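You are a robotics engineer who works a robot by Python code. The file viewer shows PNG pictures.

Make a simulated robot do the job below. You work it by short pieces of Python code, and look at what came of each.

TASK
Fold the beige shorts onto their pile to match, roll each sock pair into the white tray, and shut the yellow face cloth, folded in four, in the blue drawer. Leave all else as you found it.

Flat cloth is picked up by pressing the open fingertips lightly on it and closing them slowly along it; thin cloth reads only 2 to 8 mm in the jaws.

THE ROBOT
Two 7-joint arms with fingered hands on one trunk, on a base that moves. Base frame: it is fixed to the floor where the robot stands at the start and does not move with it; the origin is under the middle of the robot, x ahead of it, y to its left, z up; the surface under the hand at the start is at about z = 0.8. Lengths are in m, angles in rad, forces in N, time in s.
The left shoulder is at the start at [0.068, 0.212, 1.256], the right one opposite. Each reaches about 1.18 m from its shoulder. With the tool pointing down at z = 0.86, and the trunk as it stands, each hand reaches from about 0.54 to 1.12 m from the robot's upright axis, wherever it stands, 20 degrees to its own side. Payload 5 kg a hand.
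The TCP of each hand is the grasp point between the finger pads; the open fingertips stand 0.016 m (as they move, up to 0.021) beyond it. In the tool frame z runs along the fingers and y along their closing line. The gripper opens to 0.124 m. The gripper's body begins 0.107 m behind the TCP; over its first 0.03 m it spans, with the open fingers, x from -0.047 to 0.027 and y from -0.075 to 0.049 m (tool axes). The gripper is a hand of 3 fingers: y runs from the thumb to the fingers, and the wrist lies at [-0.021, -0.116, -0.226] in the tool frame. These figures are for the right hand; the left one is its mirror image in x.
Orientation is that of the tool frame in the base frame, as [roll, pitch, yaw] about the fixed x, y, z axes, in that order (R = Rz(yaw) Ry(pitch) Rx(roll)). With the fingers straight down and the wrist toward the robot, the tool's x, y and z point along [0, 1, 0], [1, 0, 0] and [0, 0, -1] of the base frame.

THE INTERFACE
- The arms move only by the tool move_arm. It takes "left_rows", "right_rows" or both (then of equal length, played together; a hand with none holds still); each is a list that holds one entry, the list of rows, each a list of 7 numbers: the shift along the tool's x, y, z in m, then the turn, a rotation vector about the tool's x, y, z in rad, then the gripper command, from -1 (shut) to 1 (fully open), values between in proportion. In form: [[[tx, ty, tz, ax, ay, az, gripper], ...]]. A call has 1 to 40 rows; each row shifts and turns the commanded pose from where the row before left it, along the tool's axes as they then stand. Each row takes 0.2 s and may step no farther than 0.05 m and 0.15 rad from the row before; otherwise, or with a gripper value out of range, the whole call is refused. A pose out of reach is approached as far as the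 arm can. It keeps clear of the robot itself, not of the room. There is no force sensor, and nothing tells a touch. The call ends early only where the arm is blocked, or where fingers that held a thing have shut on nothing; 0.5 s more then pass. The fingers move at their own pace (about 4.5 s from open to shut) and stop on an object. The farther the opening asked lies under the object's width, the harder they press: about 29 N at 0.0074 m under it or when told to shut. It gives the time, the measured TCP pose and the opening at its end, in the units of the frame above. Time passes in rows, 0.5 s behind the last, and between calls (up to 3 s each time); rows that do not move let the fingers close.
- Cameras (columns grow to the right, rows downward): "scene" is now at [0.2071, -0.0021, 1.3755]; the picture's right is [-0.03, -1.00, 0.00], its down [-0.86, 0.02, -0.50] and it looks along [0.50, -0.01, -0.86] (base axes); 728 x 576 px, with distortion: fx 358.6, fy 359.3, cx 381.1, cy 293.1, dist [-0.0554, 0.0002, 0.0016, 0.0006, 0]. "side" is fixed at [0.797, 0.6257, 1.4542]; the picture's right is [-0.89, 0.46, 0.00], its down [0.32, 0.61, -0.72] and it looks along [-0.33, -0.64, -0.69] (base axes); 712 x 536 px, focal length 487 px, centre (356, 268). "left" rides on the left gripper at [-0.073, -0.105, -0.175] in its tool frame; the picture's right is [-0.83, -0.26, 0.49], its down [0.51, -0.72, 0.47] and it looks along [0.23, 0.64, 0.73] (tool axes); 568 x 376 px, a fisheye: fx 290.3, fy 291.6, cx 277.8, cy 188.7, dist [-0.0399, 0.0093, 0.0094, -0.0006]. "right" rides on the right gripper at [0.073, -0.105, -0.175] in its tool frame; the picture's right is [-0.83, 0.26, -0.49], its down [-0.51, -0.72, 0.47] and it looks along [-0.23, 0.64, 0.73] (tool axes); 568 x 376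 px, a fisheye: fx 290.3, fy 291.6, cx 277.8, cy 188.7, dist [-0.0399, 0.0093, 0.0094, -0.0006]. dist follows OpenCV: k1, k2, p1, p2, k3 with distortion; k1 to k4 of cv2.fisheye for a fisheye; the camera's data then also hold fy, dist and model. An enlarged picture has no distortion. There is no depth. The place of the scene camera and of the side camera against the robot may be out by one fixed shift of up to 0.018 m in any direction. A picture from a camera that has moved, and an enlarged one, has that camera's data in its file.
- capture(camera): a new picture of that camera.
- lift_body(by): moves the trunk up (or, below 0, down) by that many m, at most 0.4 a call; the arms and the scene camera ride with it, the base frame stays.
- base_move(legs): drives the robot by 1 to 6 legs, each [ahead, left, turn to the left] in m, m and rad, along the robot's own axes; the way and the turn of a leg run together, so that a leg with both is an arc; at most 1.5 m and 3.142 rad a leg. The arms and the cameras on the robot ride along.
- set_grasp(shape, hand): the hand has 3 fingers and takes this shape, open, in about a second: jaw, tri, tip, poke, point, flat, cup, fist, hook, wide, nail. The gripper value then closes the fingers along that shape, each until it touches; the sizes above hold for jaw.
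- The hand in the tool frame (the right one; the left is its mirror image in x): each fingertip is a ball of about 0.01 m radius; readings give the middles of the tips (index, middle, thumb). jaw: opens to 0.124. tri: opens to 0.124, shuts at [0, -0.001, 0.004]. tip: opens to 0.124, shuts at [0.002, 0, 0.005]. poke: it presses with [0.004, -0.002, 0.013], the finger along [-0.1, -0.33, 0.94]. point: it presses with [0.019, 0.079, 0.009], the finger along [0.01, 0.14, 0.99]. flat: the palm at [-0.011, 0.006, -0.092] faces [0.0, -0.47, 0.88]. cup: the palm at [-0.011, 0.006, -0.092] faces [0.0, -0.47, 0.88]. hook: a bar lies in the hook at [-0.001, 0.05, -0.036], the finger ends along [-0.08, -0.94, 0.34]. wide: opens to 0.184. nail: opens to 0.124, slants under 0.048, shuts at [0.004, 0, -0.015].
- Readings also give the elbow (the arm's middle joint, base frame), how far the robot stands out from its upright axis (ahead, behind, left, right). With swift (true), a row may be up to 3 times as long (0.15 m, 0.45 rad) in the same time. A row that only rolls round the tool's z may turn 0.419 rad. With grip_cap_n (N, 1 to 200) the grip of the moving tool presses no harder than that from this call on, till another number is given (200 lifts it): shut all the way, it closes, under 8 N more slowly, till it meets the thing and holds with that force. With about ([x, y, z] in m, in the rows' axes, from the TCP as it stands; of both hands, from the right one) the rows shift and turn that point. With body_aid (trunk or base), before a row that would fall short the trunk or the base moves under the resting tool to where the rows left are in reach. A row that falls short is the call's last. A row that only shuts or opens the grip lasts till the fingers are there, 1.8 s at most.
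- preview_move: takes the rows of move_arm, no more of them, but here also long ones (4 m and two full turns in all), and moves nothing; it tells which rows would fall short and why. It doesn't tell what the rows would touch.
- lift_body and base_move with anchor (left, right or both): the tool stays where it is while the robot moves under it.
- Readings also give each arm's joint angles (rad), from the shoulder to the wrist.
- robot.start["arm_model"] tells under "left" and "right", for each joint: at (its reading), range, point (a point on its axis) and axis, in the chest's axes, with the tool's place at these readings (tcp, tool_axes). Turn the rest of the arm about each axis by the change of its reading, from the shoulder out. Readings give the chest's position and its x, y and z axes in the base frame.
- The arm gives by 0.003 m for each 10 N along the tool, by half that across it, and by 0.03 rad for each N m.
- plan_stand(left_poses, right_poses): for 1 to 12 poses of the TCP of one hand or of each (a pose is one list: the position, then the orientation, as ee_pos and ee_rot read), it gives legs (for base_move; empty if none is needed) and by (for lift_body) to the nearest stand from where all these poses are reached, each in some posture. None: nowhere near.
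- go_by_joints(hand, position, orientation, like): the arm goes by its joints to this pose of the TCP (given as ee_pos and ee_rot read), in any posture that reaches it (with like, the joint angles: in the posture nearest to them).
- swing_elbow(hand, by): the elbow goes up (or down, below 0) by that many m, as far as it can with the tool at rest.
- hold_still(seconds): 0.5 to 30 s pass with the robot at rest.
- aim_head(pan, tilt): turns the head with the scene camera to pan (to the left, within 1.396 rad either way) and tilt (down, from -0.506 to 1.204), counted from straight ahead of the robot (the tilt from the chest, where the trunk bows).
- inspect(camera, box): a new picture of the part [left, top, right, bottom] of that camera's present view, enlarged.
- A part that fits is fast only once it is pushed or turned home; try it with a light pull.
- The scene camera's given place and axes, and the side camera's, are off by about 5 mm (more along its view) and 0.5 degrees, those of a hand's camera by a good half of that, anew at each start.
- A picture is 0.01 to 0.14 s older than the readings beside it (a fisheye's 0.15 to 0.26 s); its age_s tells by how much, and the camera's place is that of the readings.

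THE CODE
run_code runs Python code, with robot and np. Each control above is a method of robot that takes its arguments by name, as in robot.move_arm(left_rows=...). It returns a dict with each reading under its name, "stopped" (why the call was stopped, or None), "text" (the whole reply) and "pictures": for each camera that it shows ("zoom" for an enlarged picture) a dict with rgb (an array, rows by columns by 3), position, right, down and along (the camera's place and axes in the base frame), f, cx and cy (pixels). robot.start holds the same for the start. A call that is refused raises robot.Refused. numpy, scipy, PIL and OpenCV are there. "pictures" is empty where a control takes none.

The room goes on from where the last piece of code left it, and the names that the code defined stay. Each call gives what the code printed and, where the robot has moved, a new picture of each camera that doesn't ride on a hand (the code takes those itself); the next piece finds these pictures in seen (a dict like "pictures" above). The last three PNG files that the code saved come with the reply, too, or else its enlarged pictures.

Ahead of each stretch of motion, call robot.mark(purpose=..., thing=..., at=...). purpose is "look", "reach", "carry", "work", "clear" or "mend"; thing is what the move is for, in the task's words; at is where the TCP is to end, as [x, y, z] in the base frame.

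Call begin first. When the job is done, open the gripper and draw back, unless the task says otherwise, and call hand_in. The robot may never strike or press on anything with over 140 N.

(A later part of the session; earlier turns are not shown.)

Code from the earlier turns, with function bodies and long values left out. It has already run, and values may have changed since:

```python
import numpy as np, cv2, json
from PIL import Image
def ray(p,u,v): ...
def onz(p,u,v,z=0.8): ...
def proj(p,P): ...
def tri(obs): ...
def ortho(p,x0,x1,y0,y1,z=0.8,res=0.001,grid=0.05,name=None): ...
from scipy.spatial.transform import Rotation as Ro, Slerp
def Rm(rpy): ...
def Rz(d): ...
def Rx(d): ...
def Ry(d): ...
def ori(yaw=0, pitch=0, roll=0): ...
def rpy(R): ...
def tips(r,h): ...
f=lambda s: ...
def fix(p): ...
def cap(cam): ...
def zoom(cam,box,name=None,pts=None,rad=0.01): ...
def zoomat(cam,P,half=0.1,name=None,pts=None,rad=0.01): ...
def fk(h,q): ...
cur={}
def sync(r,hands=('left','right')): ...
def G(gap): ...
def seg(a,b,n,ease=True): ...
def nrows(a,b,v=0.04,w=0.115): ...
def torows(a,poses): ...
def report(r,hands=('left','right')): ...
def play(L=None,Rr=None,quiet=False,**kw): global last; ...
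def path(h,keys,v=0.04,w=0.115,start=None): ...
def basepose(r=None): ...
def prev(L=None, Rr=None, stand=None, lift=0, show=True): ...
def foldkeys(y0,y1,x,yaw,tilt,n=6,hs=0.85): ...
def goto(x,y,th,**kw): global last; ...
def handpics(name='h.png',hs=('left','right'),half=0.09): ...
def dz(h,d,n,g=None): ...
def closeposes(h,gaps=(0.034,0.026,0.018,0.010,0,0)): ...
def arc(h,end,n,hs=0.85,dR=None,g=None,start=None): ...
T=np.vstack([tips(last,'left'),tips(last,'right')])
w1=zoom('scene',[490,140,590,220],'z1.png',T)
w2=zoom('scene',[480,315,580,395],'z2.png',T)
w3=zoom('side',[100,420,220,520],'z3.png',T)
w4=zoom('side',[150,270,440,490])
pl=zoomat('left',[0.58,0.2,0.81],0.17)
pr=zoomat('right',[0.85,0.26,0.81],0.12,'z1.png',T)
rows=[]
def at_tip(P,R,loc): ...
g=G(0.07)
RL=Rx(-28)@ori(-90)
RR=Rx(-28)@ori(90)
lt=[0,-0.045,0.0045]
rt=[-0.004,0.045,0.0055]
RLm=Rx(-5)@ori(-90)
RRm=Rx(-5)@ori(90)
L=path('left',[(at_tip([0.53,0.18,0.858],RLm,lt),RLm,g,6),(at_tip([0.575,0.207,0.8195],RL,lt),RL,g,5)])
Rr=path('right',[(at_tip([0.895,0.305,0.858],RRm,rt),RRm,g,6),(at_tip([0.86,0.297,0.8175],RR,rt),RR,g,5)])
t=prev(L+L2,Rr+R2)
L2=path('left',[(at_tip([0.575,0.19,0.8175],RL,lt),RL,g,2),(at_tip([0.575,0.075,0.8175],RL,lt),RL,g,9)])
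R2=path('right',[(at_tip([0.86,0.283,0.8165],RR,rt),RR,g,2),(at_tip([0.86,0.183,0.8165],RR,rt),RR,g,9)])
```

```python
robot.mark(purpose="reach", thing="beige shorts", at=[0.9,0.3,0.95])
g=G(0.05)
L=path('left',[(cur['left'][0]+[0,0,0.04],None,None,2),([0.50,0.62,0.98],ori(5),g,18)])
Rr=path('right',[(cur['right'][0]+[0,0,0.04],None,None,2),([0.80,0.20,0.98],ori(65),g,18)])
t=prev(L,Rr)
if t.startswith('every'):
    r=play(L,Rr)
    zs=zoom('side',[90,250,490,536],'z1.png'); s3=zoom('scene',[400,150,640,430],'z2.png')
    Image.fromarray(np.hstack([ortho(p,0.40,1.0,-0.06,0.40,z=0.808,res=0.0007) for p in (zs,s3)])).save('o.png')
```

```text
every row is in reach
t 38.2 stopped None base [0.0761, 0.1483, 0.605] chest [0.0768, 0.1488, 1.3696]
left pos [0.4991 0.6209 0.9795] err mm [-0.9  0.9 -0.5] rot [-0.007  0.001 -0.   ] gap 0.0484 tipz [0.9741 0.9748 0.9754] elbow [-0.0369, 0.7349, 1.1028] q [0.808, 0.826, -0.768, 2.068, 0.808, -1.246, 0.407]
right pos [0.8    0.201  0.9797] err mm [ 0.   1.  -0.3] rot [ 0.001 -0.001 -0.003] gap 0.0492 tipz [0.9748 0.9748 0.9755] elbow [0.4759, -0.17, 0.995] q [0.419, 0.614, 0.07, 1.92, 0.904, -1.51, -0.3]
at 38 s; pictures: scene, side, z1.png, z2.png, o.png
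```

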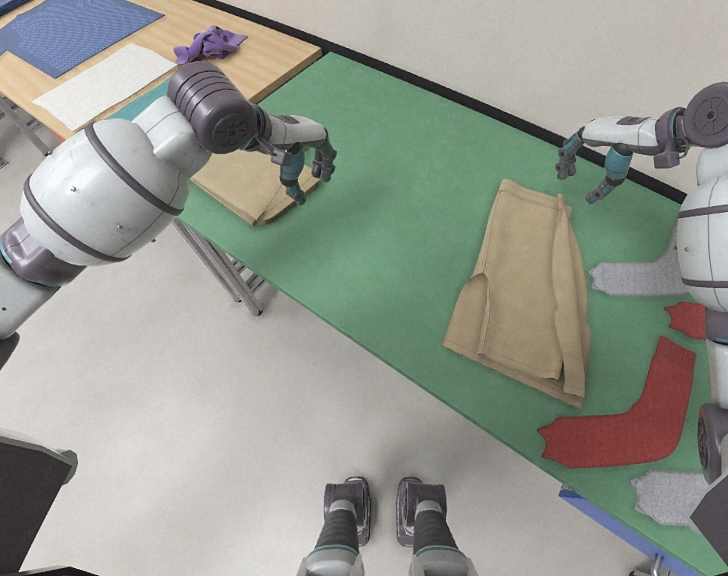

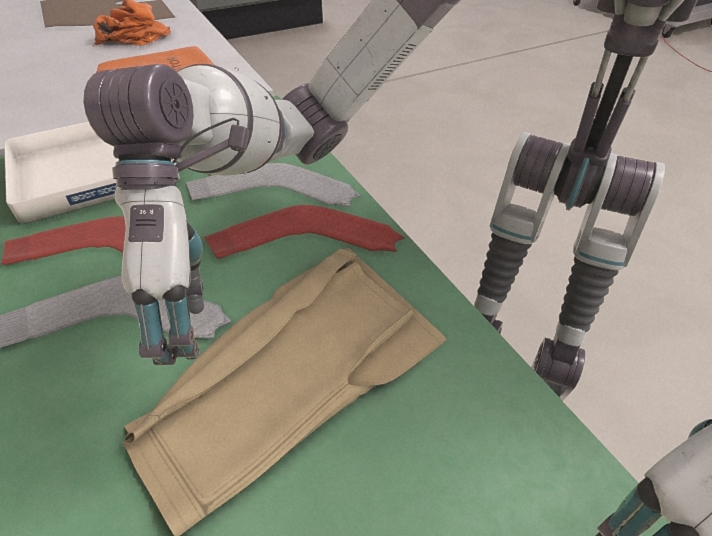

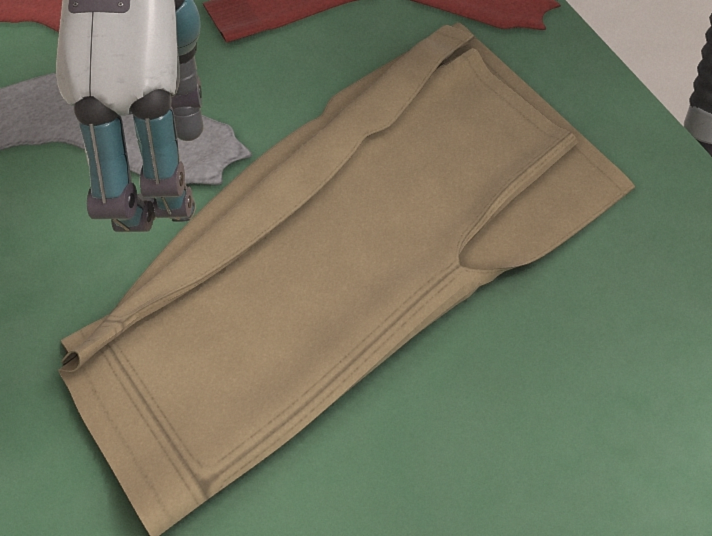

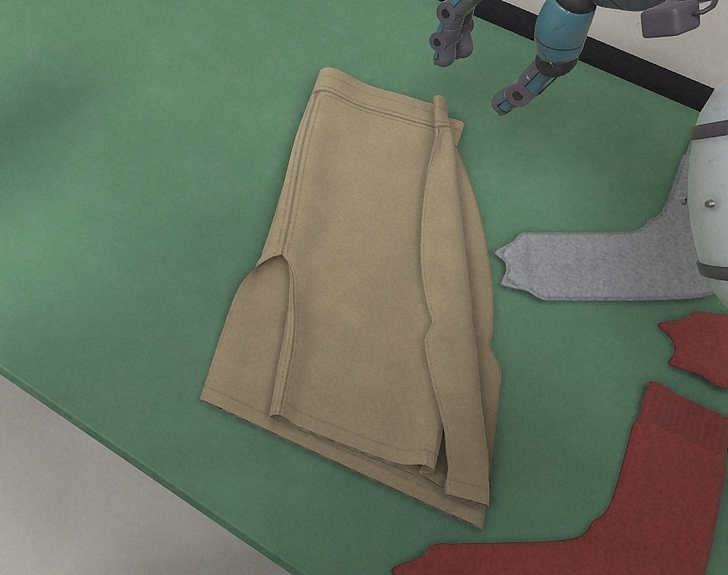

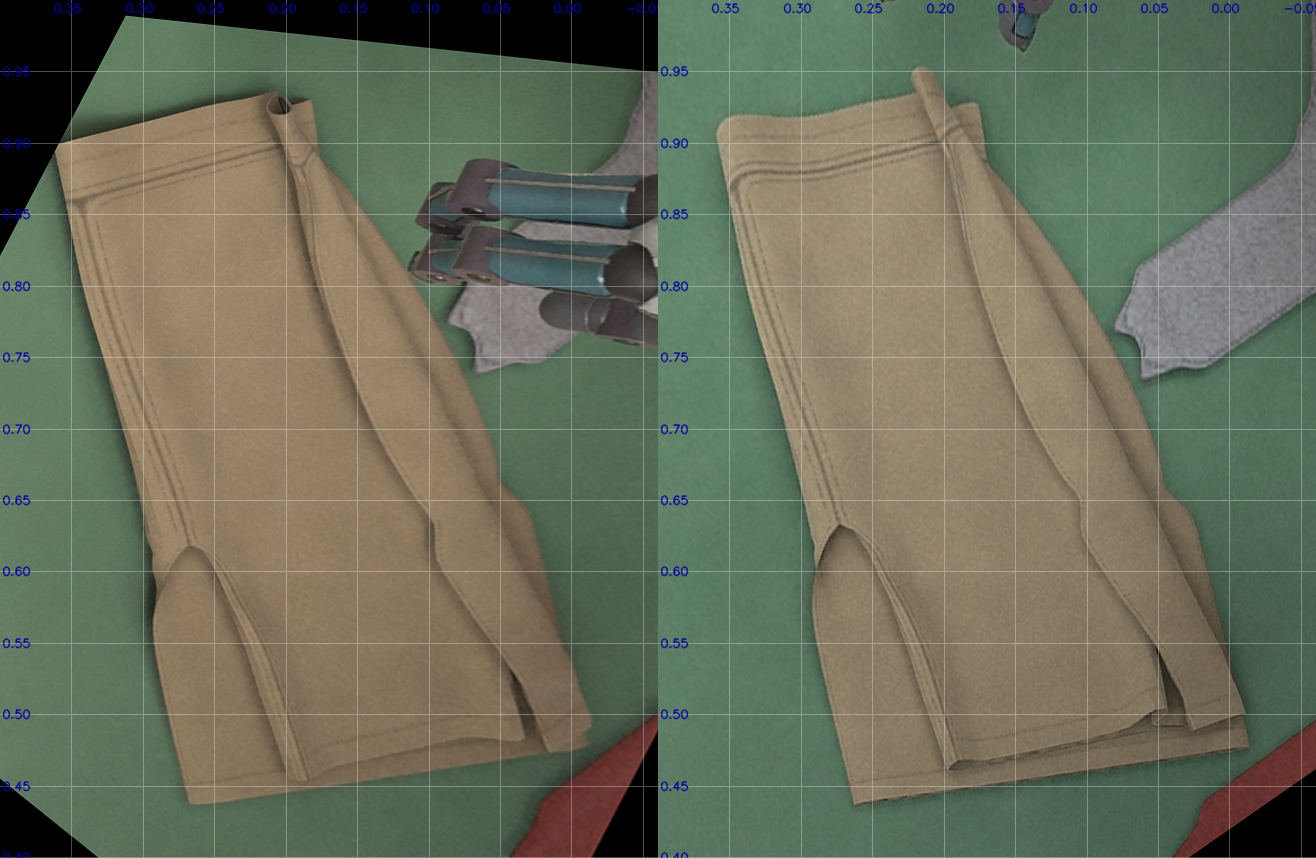

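```python
w3=zoom('side',[105,385,205,465],'z1.png')
w1=zoom('scene',[490,165,590,245],'z2.png')
pr=zoomat('right',[0.87,0.25,0.81],0.13,'z3.png')
```

```text
at 38 s; pictures: z1.png, z2.png, z3.png
```

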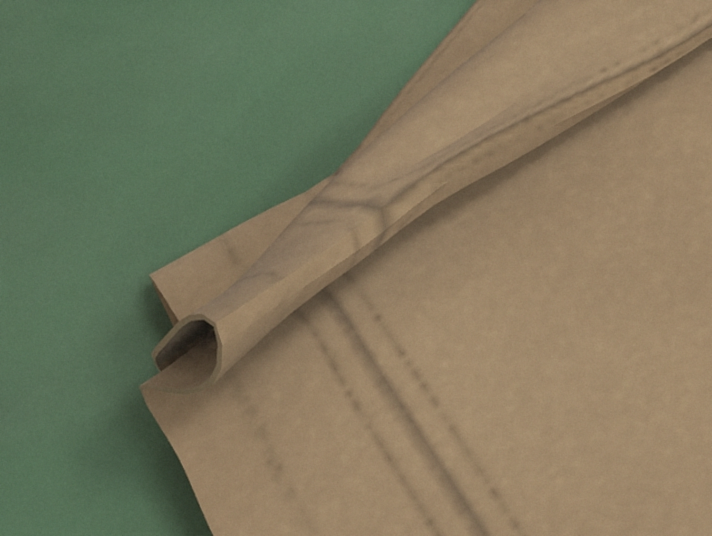

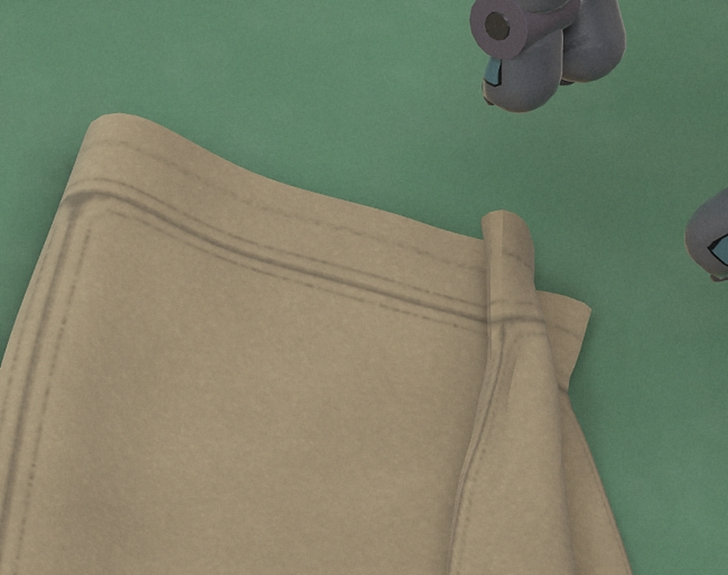

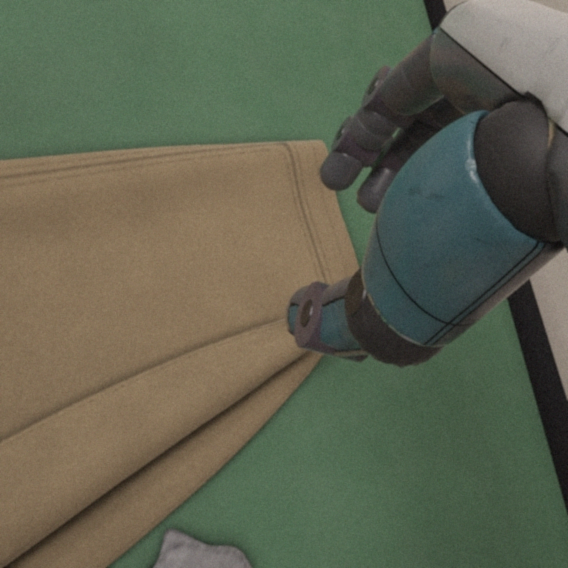

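```python
robot.mark(purpose="mend", thing="beige shorts", at=[0.643,0.279,0.823])
gl=G(0.054); gr=G(0.042)
L=path('left',[([0.643,0.279,0.87],ori(-75),gl,14),([0.643,0.279,0.8225],ori(-75),gl,4)])
Rr=path('right',[([0.868,0.347,0.87],ori(103),gr,14),([0.868,0.347,0.818],ori(103),gr,4)])
L2=path('left',[([0.645,0.32,1.14],ori(-90),-1,8),([0.645,0.57,0.83],ori(-90),-1,8)],start=L[-1])
R2=path('right',[([0.879,0.32,1.14],ori(90),-1,8),([0.879,0.57,0.83],ori(90),-1,8)],start=Rr[-1])
t=prev(L+L2,Rr+R2)
if t.startswith('every'):
    r=play(L,Rr); handpics(half=0.07)
```

```text
every row is in reach
t 42.2 stopped None base [0.0761, 0.1483, 0.605] chest [0.0766, 0.1486, 1.3697]
left pos [0.642  0.2791 0.8228] err mm [-1.   0.1  0.3] rot [-0.003  0.003  0.003] gap 0.052 tipz [0.8182 0.8177 0.8185] elbow [0.23, 0.581, 1.0459] q [0.988, 0.187, -1.199, 1.45, 1.3, -1.203, -0.899]
right pos [0.8689 0.3474 0.8184] err mm [0.9 0.4 0.4] rot [-0.002  0.002 -0.001] gap 0.042 tipz [0.8128 0.8137 0.8151] elbow [0.5529, -0.014, 1.027] q [0.791, 0.436, -0.269, 1.141, 1.098, -1.412, -1.159]
at 42 s; pictures: scene, side, h.png
```

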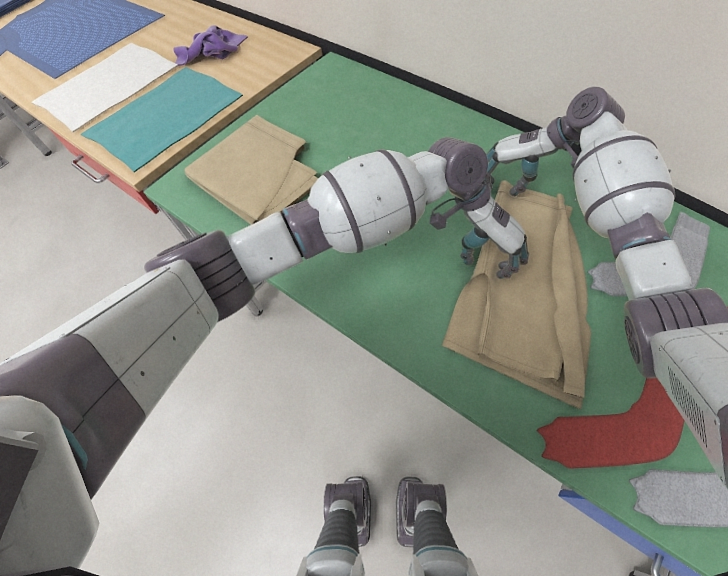

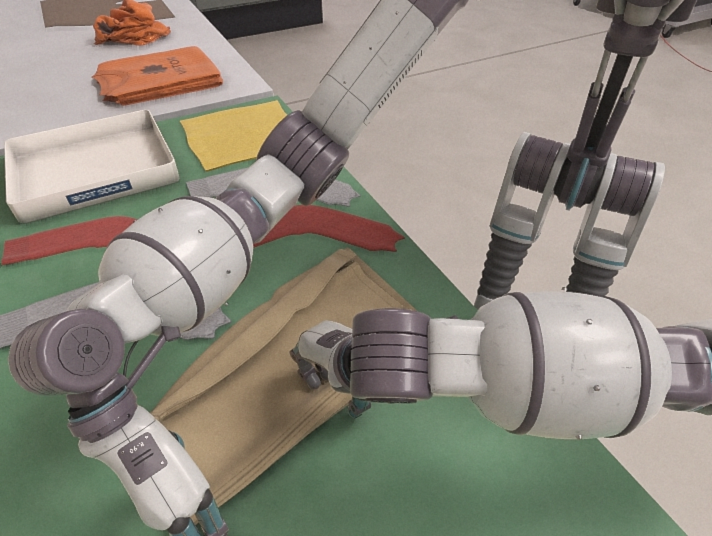

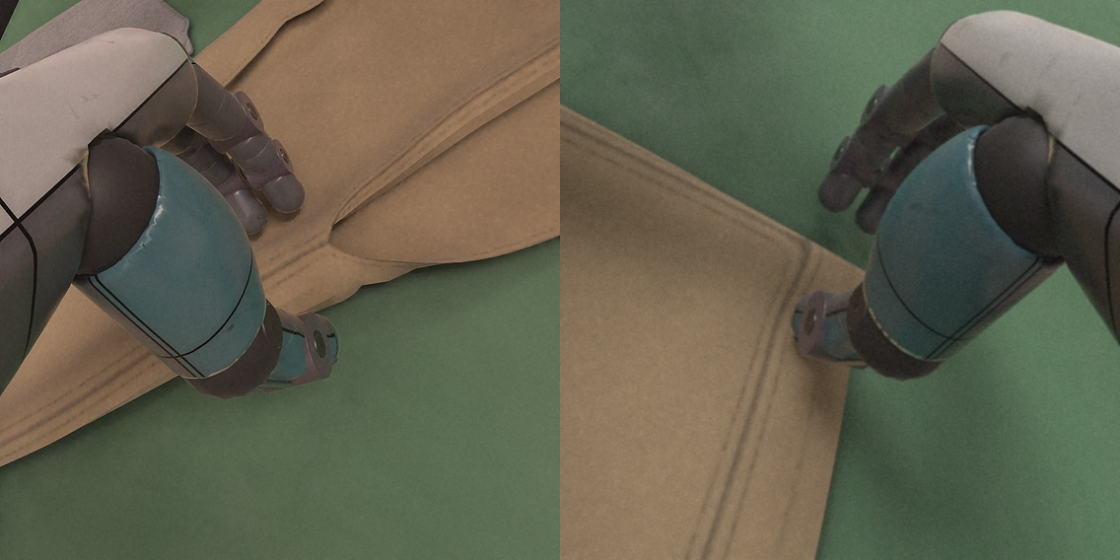

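```python
def closeposes(h,drop=0.0,gaps=None,n=6,shift=(0,0,0)):
    g0=(cur[h][2]+1)/2*0.124
    gaps=gaps or [max(0,g0*(1-(i+1)/(n-1))) for i in range(n)]
    gaps=[x if x>0.007 else 0 for x in gaps]
    return [[cur[h][0]+(np.array(shift,float)-[0,0,drop])*min(1,(i+1)/(n-1)),cur[h][1],G(x)] for i,x in enumerate(gaps)]
r=play(closeposes('left',0.003,n=8),closeposes('right',0.002,n=8))
handpics(half=0.06)
```

```text
t 45.1 stopped None base [0.0761, 0.1483, 0.605] chest [0.0761, 0.148, 1.3695]
left pos [0.6416 0.279  0.8206] err mm [-1.4  0.   1.1] rot [-0.004  0.001  0.001] gap 0.0088 tipz [0.8172 0.8183 0.8195] elbow [0.2291, 0.58, 1.0449] q [0.986, 0.187, -1.199, 1.449, 1.3, -1.199, -0.902]
right pos [0.8679 0.3479 0.8169] err mm [-0.1  0.9  0.9] rot [-0.002  0.002  0.001] gap 0.0108 tipz [0.8133 0.8129 0.8163] elbow [0.553, -0.0141, 1.026] q [0.789, 0.435, -0.269, 1.14, 1.1, -1.41, -1.162]
at 45 s; pictures: scene, side, h.png
```

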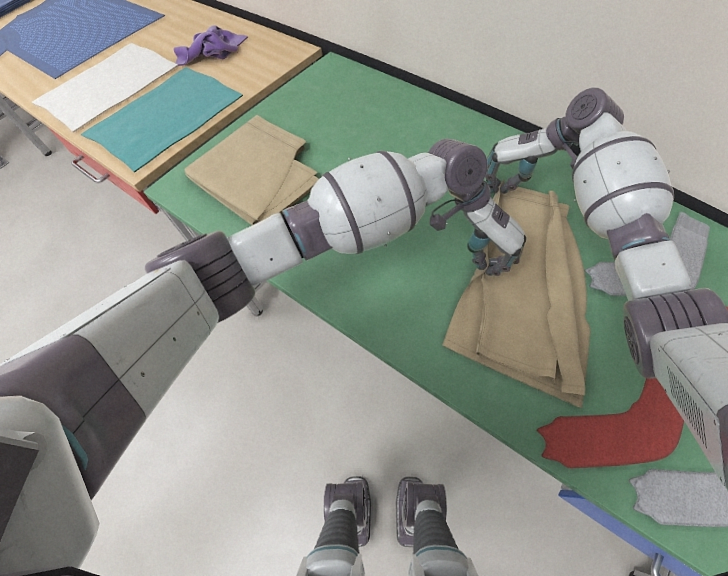

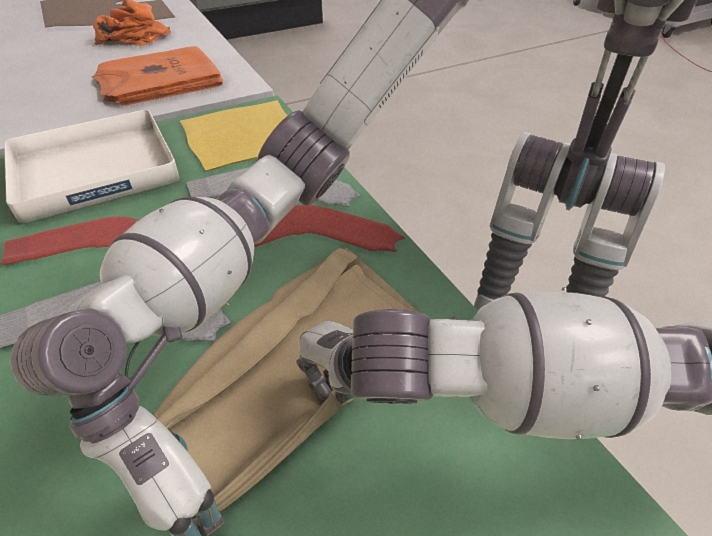

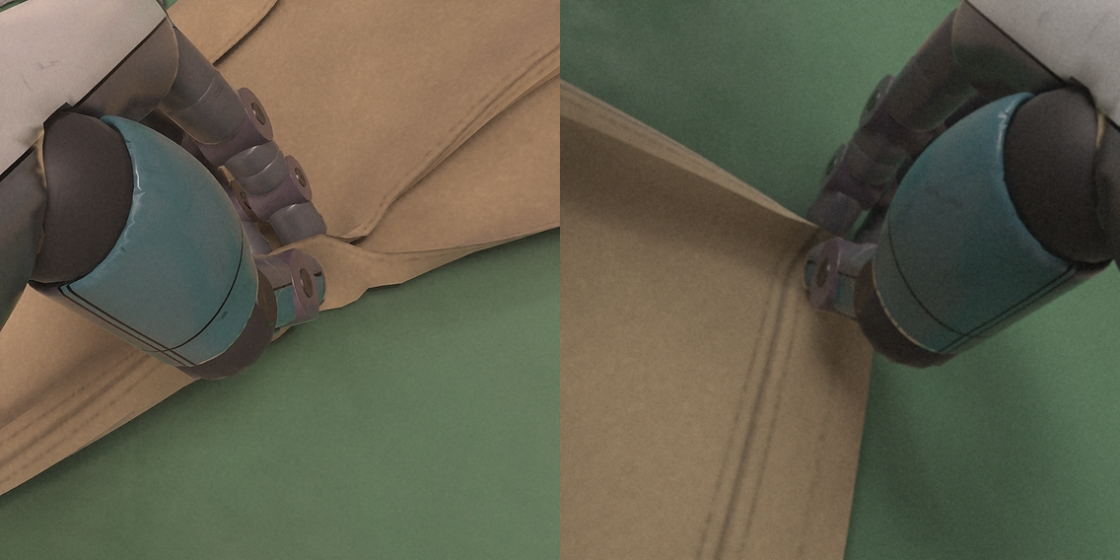

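```python
robot.mark(purpose="mend", thing="beige shorts", at=[0.64,0.31,1.15])
L=path('left',[([0.64,0.31,1.15],ori(-90),-1,16)]); Rr=path('right',[([0.876,0.31,1.15],ori(90),-1,16)])
t=prev(L,Rr)
if t.startswith('every'):
    r=play(L,Rr)
    def handfull(name='h.png',hs=('left','right')):
        Image.fromarray(np.hstack([cv2.resize(cap(h)['rgb'],(852,564),interpolation=cv2.INTER_CUBIC) for h in hs])).save(name)
    handfull()
```

```text
every row is in reach
t 48.9 stopped None base [0.0761, 0.1483, 0.605] chest [0.0769, 0.1484, 1.3693]
left pos [0.6388 0.3111 1.15  ] err mm [-1.2  1.1  0. ] rot [ 0.001  0.    -0.   ] gap 0.0 tipz [1.1462 1.1449 1.1493] elbow [0.309, 0.629, 1.196] q [1.349, 0.169, -1.016, 1.595, 1.658, -1.613, -0.834]
right pos [0.8761 0.3101 1.1494] err mm [ 0.1  0.1 -0.6] rot [-0.004 -0.005  0.001] gap 0.006 tipz [1.144  1.146  1.1481] elbow [0.623, -0.0361, 1.1148] q [1.007, 0.565, -0.169, 1.531, 1.131, -1.761, -0.606]
at 49 s; pictures: scene, side, h.png
```

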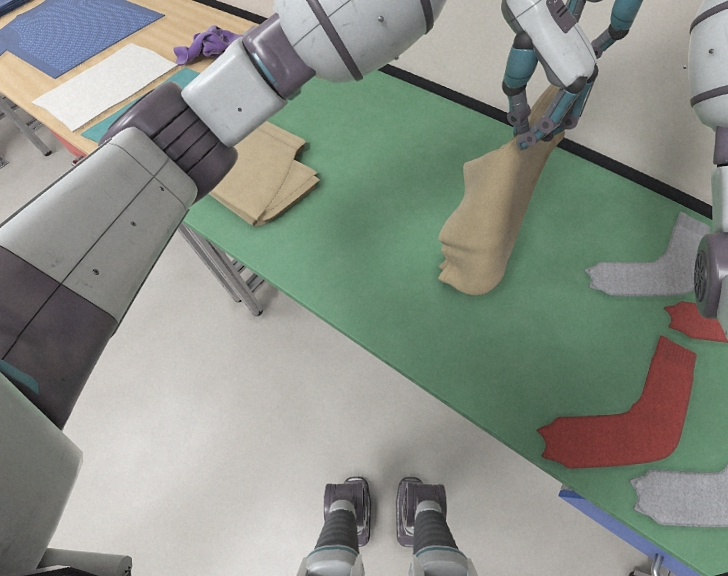

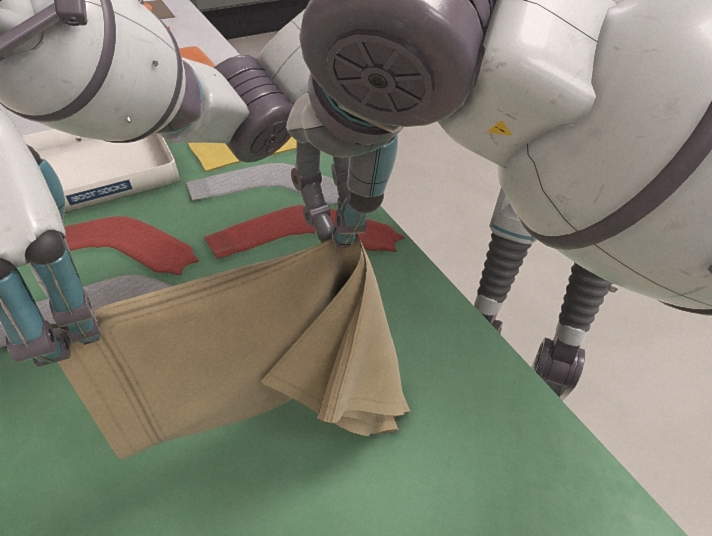

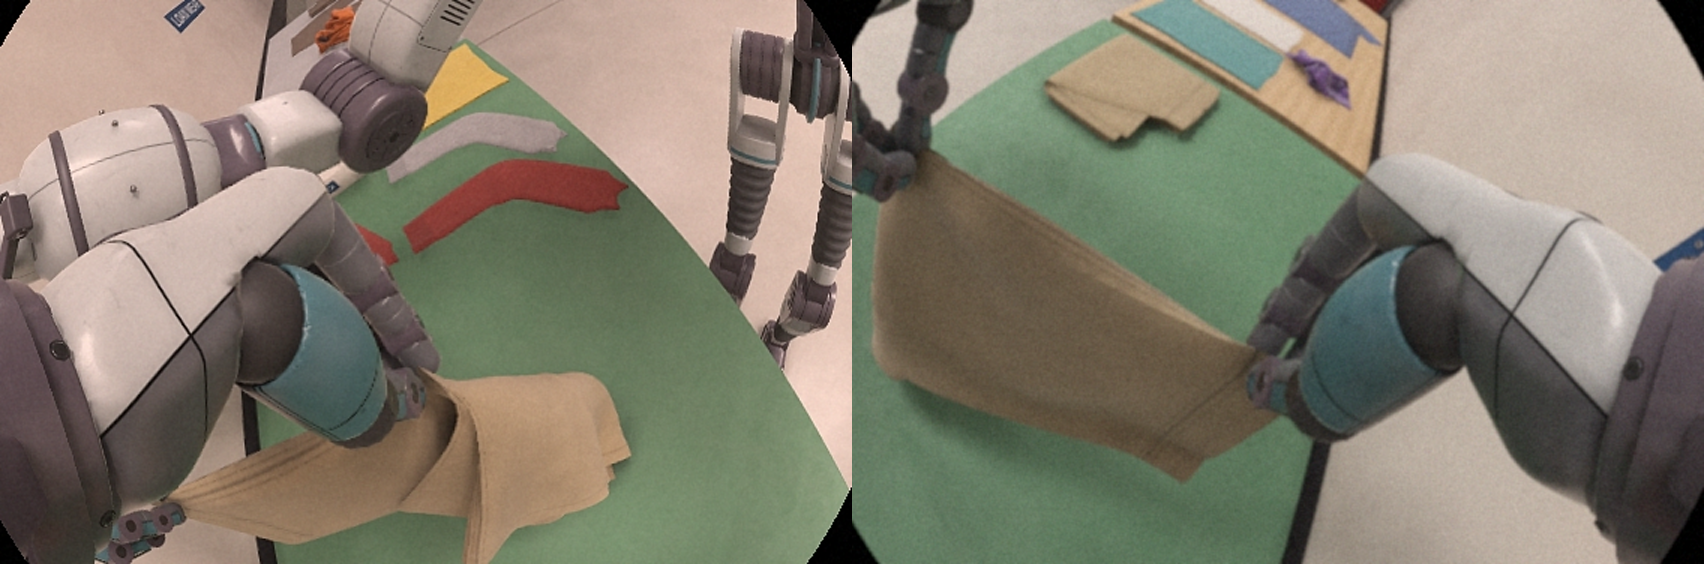

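```python
from scipy.interpolate import CubicSpline, PchipInterpolator
def spline(h,keys,n,start=None,ease=0.5):
    # keys: (pos,R,g) at even or chord spacing; smooth pass through
    a=start or cur[h]
    P=np.array([a[0]]+[np.array(k[0],float) for k in keys]); Rs=[a[1]]
    gs=[a[2]]
    for k in keys: Rs.append(k[1] if k[1] is not None else Rs[-1]); gs.append(k[2] if k[2] is not None else gs[-1])
    if len(keys[0])>3: u=np.array([0]+[k[3] for k in keys],float)
    else:
        d=np.linalg.norm(np.diff(P,axis=0),axis=1)+0.25*np.array([np.linalg.norm(Ro.from_matrix(Rs[i].T@Rs[i+1]).as_rotvec()) for i in range(len(keys))])
        u=np.r_[0,np.cumsum(d+1e-6)]
    u=u/u[-1]; f=PchipInterpolator(u,P); sl=Slerp(u,Ro.from_matrix(np.array(Rs))); out=[]
    for s in np.arange(1,n+1)/n:
        t=min(1,(1-ease)*s+ease*(3*s*s-2*s**3)); i=min(len(keys),np.searchsorted(u,t-1e-9))
        out.append([f(t),sl([t]).as_matrix()[0],gs[max(i,1)]])
    return out
a=30; s_=np.array([np.cos(np.radians(a)),np.sin(np.radians(a)),0]); n_=np.array([-s_[1],s_[0],0]); up=np.array([0,0,1.])
c0=np.array([0.57,0.18,1.165])
way=[c0, c0+0.05*s_+0.02*n_-0.07*up, c0+0.125*s_+0.09*n_-0.17*up, c0+0.17*s_+0.21*n_-0.28*up, c0+0.18*s_+0.31*n_-0.335*up]
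L=path('left',[(way[0],ori(a-90),-1,9)]); Rr=path('right',[(way[0]+0.236*s_,ori(a+90),-1,9)])
L2=spline('left',[(w,None,None) for w in way[1:]],22,start=L[-1]); R2=spline('right',[(w+0.236*s_,None,None) for w in way[1:]],22,start=Rr[-1])
print(way)
t=prev(L+L2,Rr+R2)
if t.startswith('every'):
    r=play(L+L2[:9],Rr+R2[:9]); handfull()
```

```text
[array([0.57 , 0.18 , 1.165]), array([0.6033, 0.2223, 1.095 ]), array([0.6333, 0.3204, 0.995 ]), array([0.6122, 0.4469, 0.885 ]), array([0.5709, 0.5385, 0.83  ])]
every row is in reach
t 56.0 stopped None base [0.0762, 0.1484, 0.605] chest [0.0768, 0.1496, 1.3697]
left pos [0.6306 0.2995 1.0178] err mm [-0.3  2.4  1. ] rot [-0.001  0.002 -0.001] gap 0.0 tipz [1.0133 1.0121 1.0165] elbow [0.2379, 0.648, 1.12] q [1.166, 0.291, -1.129, 1.78, 1.283, -1.292, -0.375]
right pos [0.8358 0.4164 1.0164] err mm [ 0.5  1.3 -0.4] rot [-0.002  0.001 -0.002] gap 0.006 tipz [1.0111 1.0129 1.0152] elbow [0.6331, -0.0009, 1.1338] q [1.098, 0.539, -0.597, 1.258, 1.415, -1.583, -1.07]
at 56 s; pictures: scene, side, h.png
```

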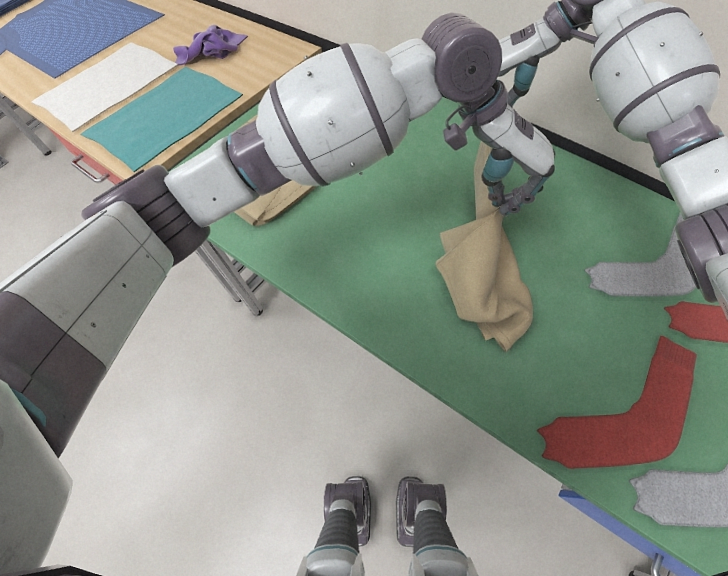

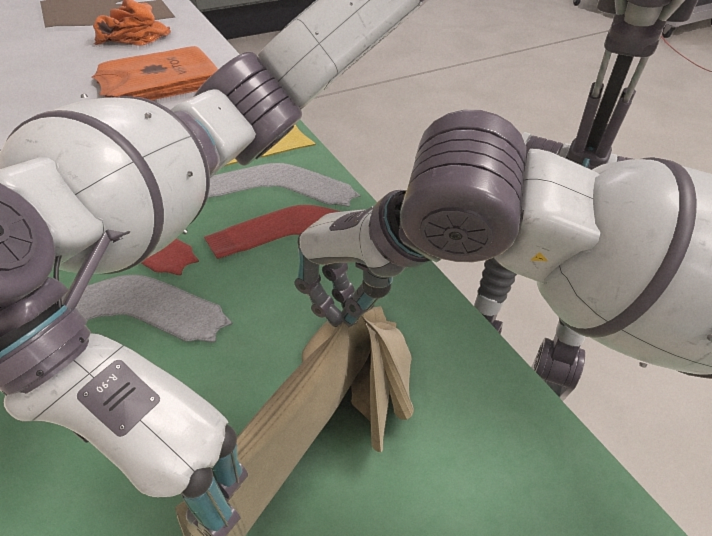

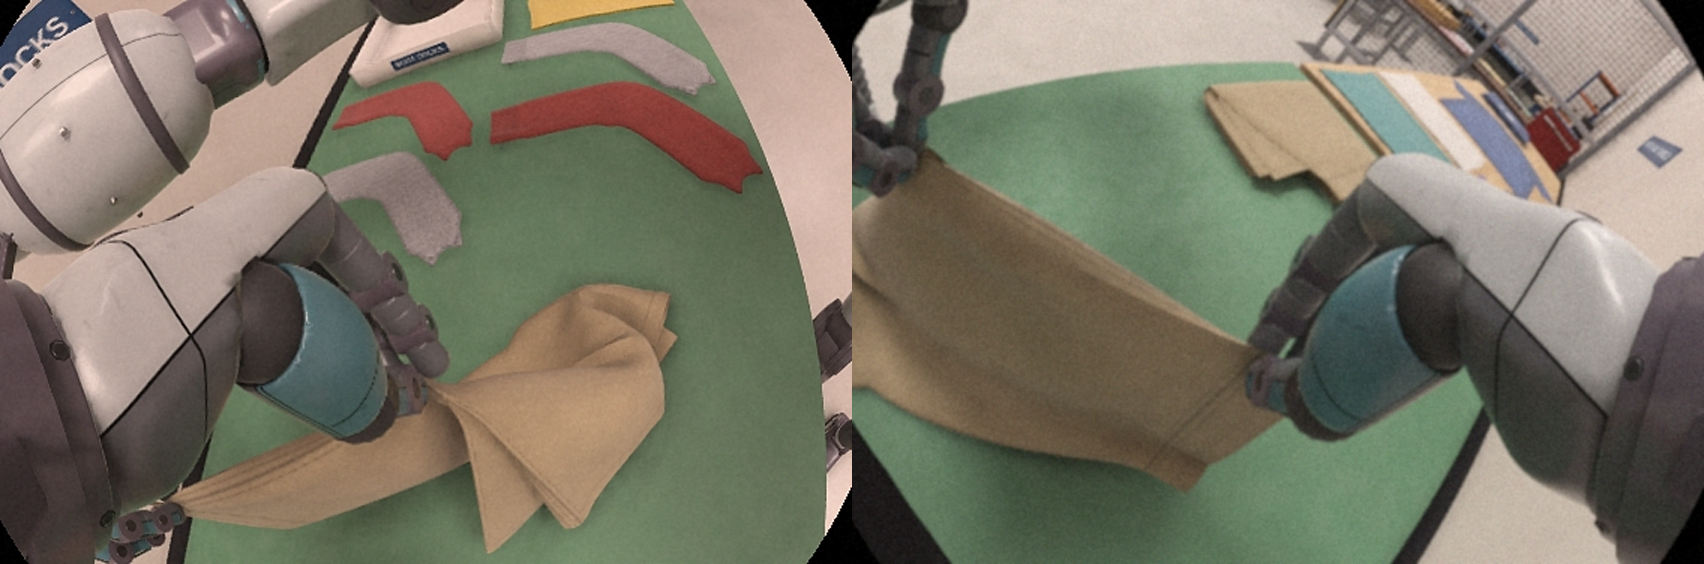

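```python
c1=cur['left'][0].copy()
way=[c1+0.06*s_+0.01*n_-0.055*up, c1+0.10*s_+0.07*n_-0.115*up, c1+0.10*s_+0.21*n_-0.187*up]
tl=lambda d: Ro.from_rotvec(-n_*np.radians(d)).as_matrix()
L2=spline('left',[(w,None,None) for w in way],16); R2=spline('right',[(w+0.236*s_,tl(d)@ori(a+90-d),None) for w,d in zip(way,(8,14,20))],16)
print(way)
t=prev(L2,R2)
if t.startswith('every'):
    r=play(L2,R2); handfull()
```

```text
[array([0.6779, 0.3358, 0.9618]), array([0.6825, 0.4077, 0.9018]), array([0.6125, 0.529 , 0.8298])]
every row is in reach
t 62.0 stopped None base [0.0761, 0.1483, 0.605] chest [0.0762, 0.1484, 1.3697]
left pos [0.6127 0.5303 0.8306] err mm [0.2 1.3 0.8] rot [-0.001 -0.005  0.   ] gap 0.0 tipz [0.8261 0.825  0.8293] elbow [0.1329, 0.6859, 1.084] q [1.009, 0.492, -1.073, 1.428, 1.459, -1.161, -0.998]
right pos [0.8167 0.6478 0.8293] err mm [-0.2  0.8 -0.5] rot [-0.004  0.001  0.001] gap 0.006 tipz [0.8236 0.833  0.8274] elbow [0.5501, 0.1301, 1.0559] q [0.981, 0.202, -0.693, 0.997, 0.963, -0.84, -0.96]
at 62 s; pictures: scene, side, h.png
```

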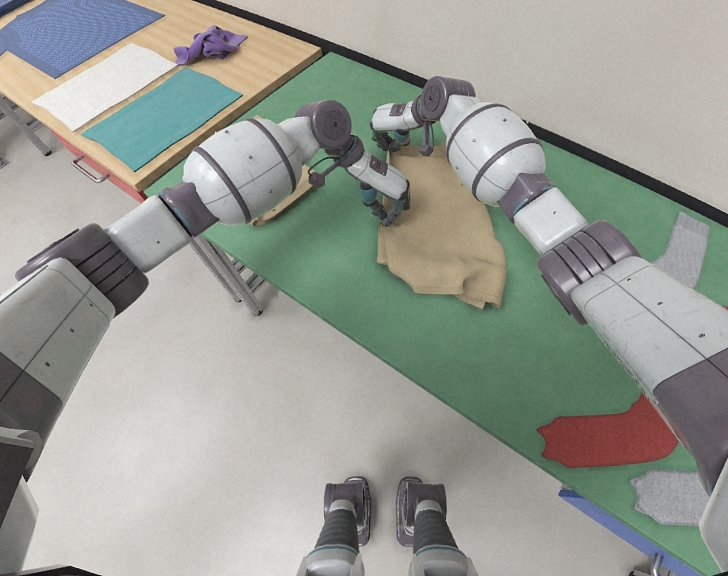

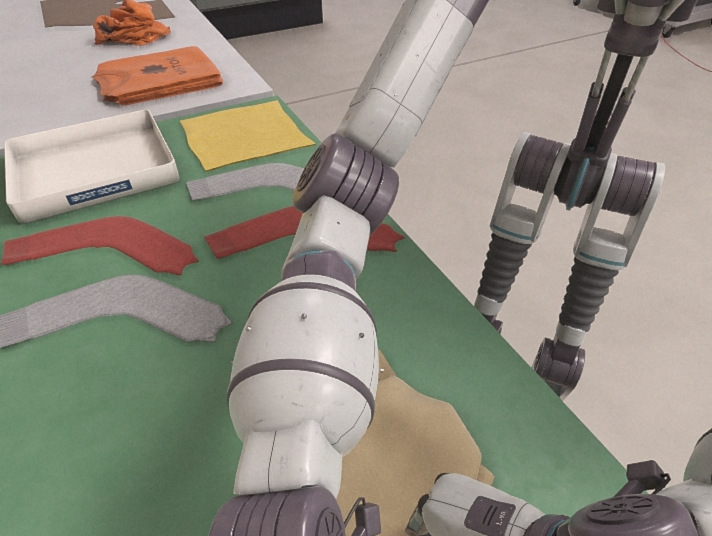

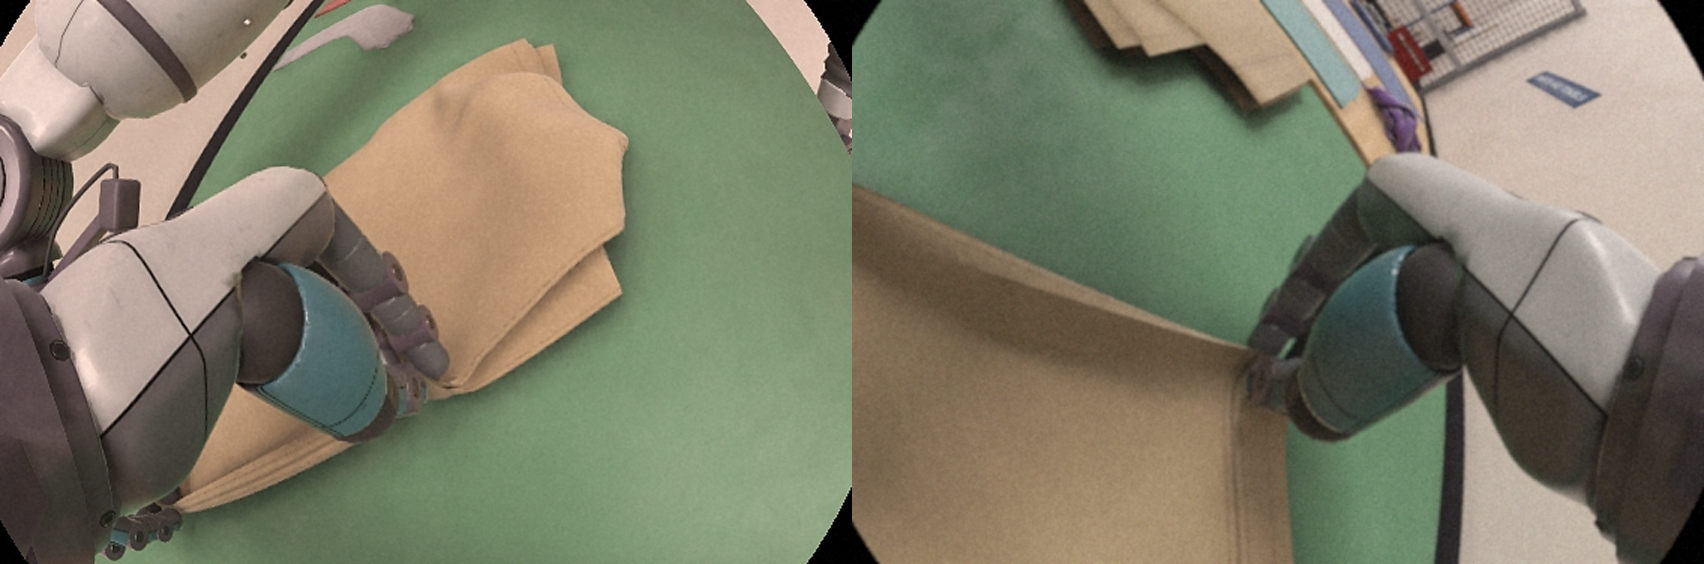

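```python
robot.mark(purpose="reach", thing="beige shorts", at=[0.75,0.30,0.9])
Rr=path('right',[(cur['right'][0],None,G(0.03),1)])
r=play(None,Rr,quiet=True)
Rr=spline('right',[(cur['right'][0]+[0,0,0.05],None,G(0.055)),([0.80,0.45,0.93],ori(65),G(0.055)),([0.76,0.27,0.90],ori(a),G(0.055))],16)
t=prev(None,Rr)
if t.startswith('every'):
    r=play(None,Rr)
    s3=zoom('scene',[330,110,560,330],'z2.png'); zs=zoom('side',[200,280,520,536],'z1.png'); pl=cap('left'); pr=cap('right')
    Image.fromarray(np.hstack([ortho(p,0.45,1.0,0.15,0.72,z=0.81,res=0.0009) for p in (s3,zs,pr)])).save('o.png')
```

```text
every row is in reach
t 66.9 stopped None base [0.0761, 0.1483, 0.605] chest [0.0766, 0.1483, 1.3696]
right pos [0.7603 0.2709 0.8991] err mm [ 0.3  0.9 -0.9] rot [ 0.002  0.001 -0.005] gap 0.0524 tipz [0.8937 0.894  0.8954] elbow [0.4608, -0.1711, 0.9861] q [0.384, 0.62, -0.276, 2.004, 0.361, -1.4, 0.55]
at 67 s; pictures: scene, side, z2.png, z1.png, o.png
```

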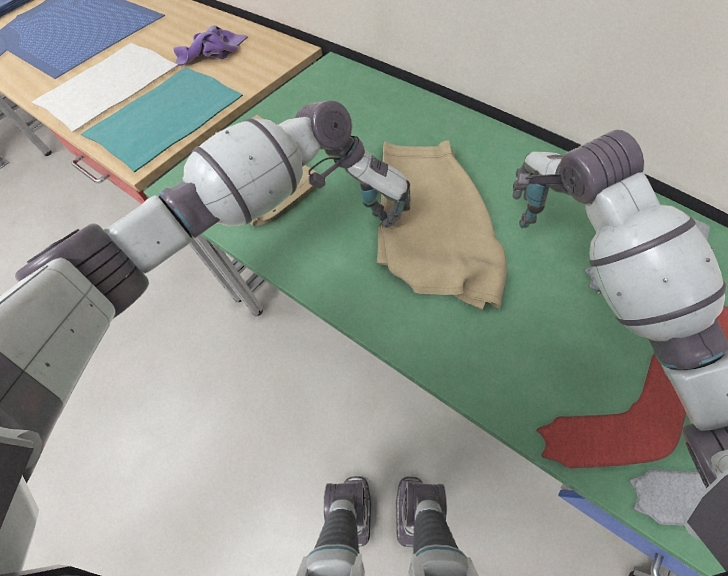

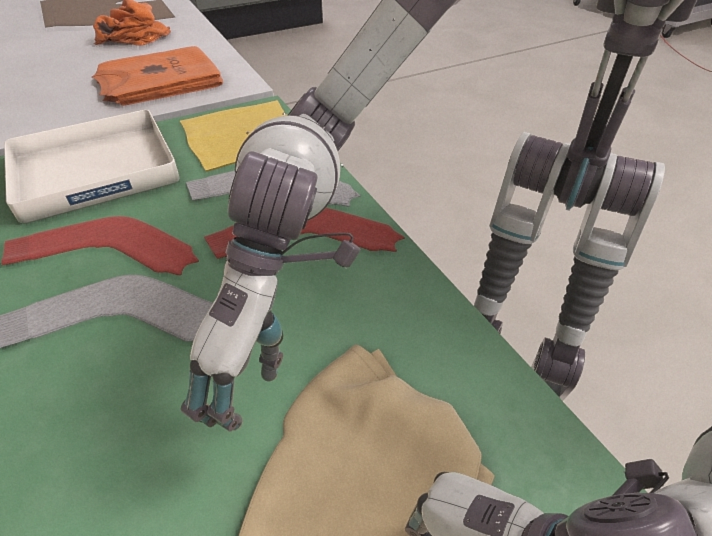

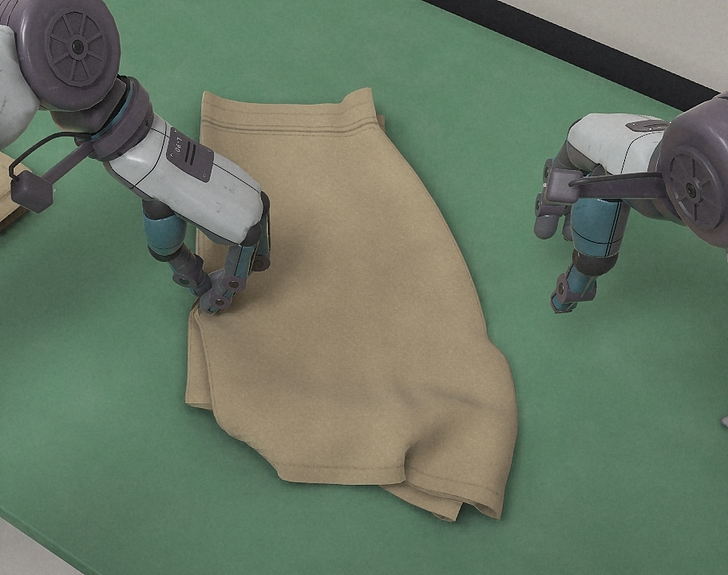

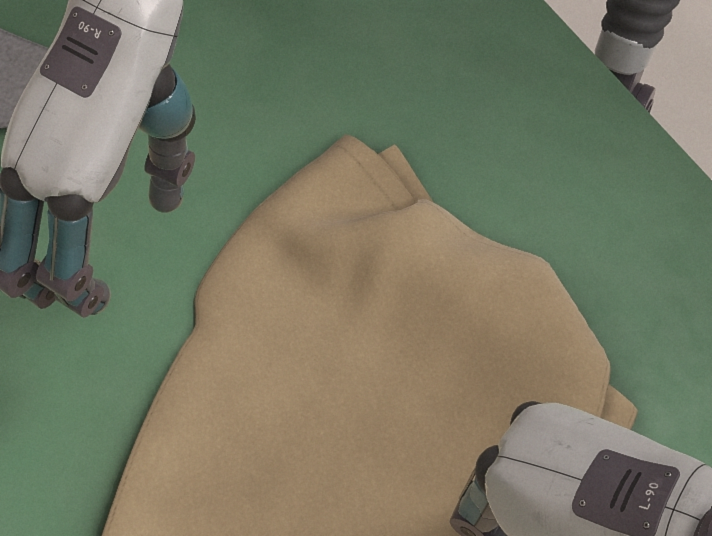

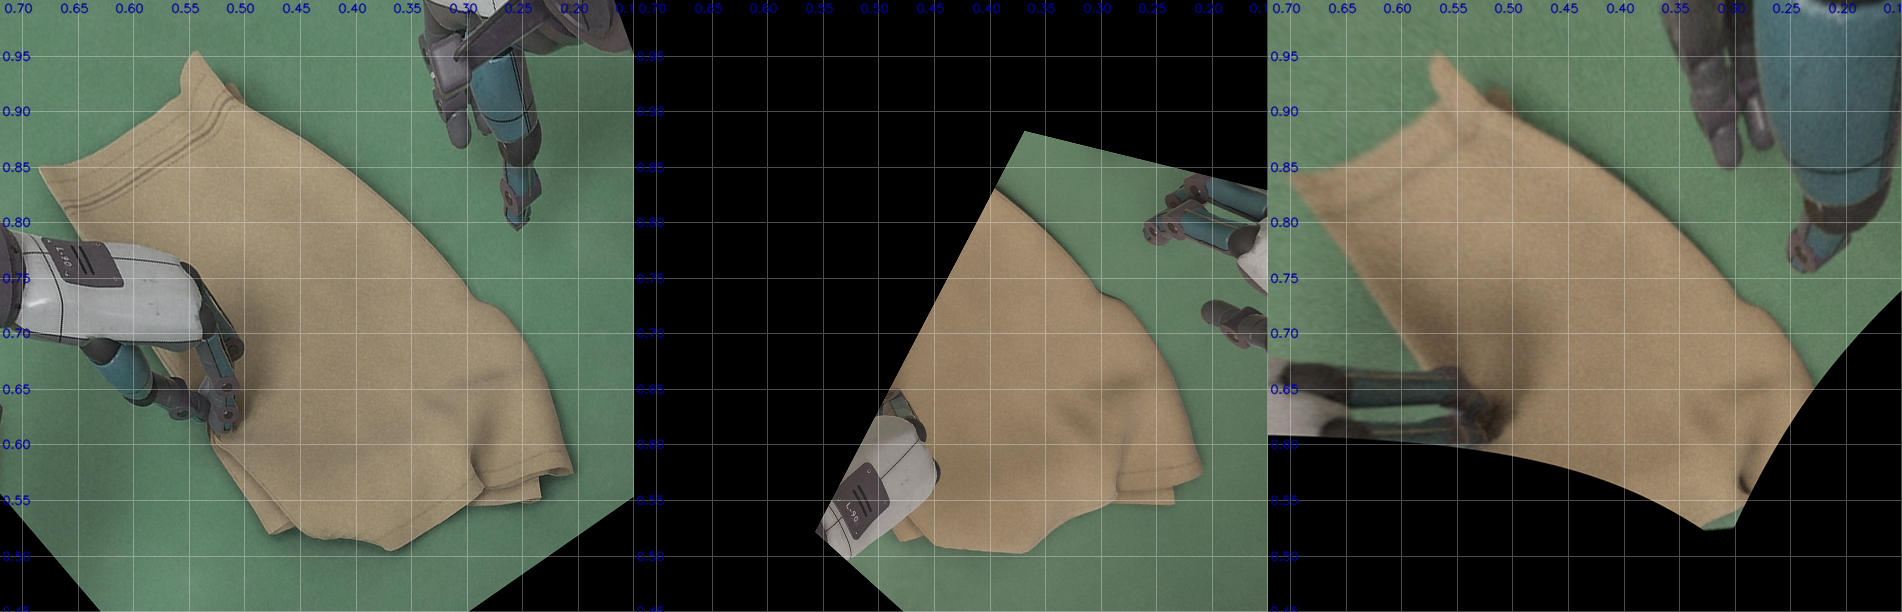

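```python
robot.mark(purpose="reach", thing="beige shorts", at=[0.736,0.335,0.817])
Rr=spline('right',[([0.737,0.333,0.85],ori(32),None),([0.736,0.335,0.8165],ori(32),None)],8)
r=play(None,Rr); handpics(hs=('right',),half=0.08)
```

```text
t 69.0 stopped None base [0.0761, 0.1483, 0.605] chest [0.0757, 0.1477, 1.3698]
right pos [0.7367 0.3348 0.817 ] err mm [ 0.7 -0.2  0.5] rot [-0.001 -0.002 -0.001] gap 0.0528 tipz [0.8116 0.812  0.8132] elbow [0.441, -0.1259, 0.9591] q [0.396, 0.511, -0.407, 1.864, 0.23, -1.276, 0.565]
at 69 s; pictures: scene, side, h.png
```

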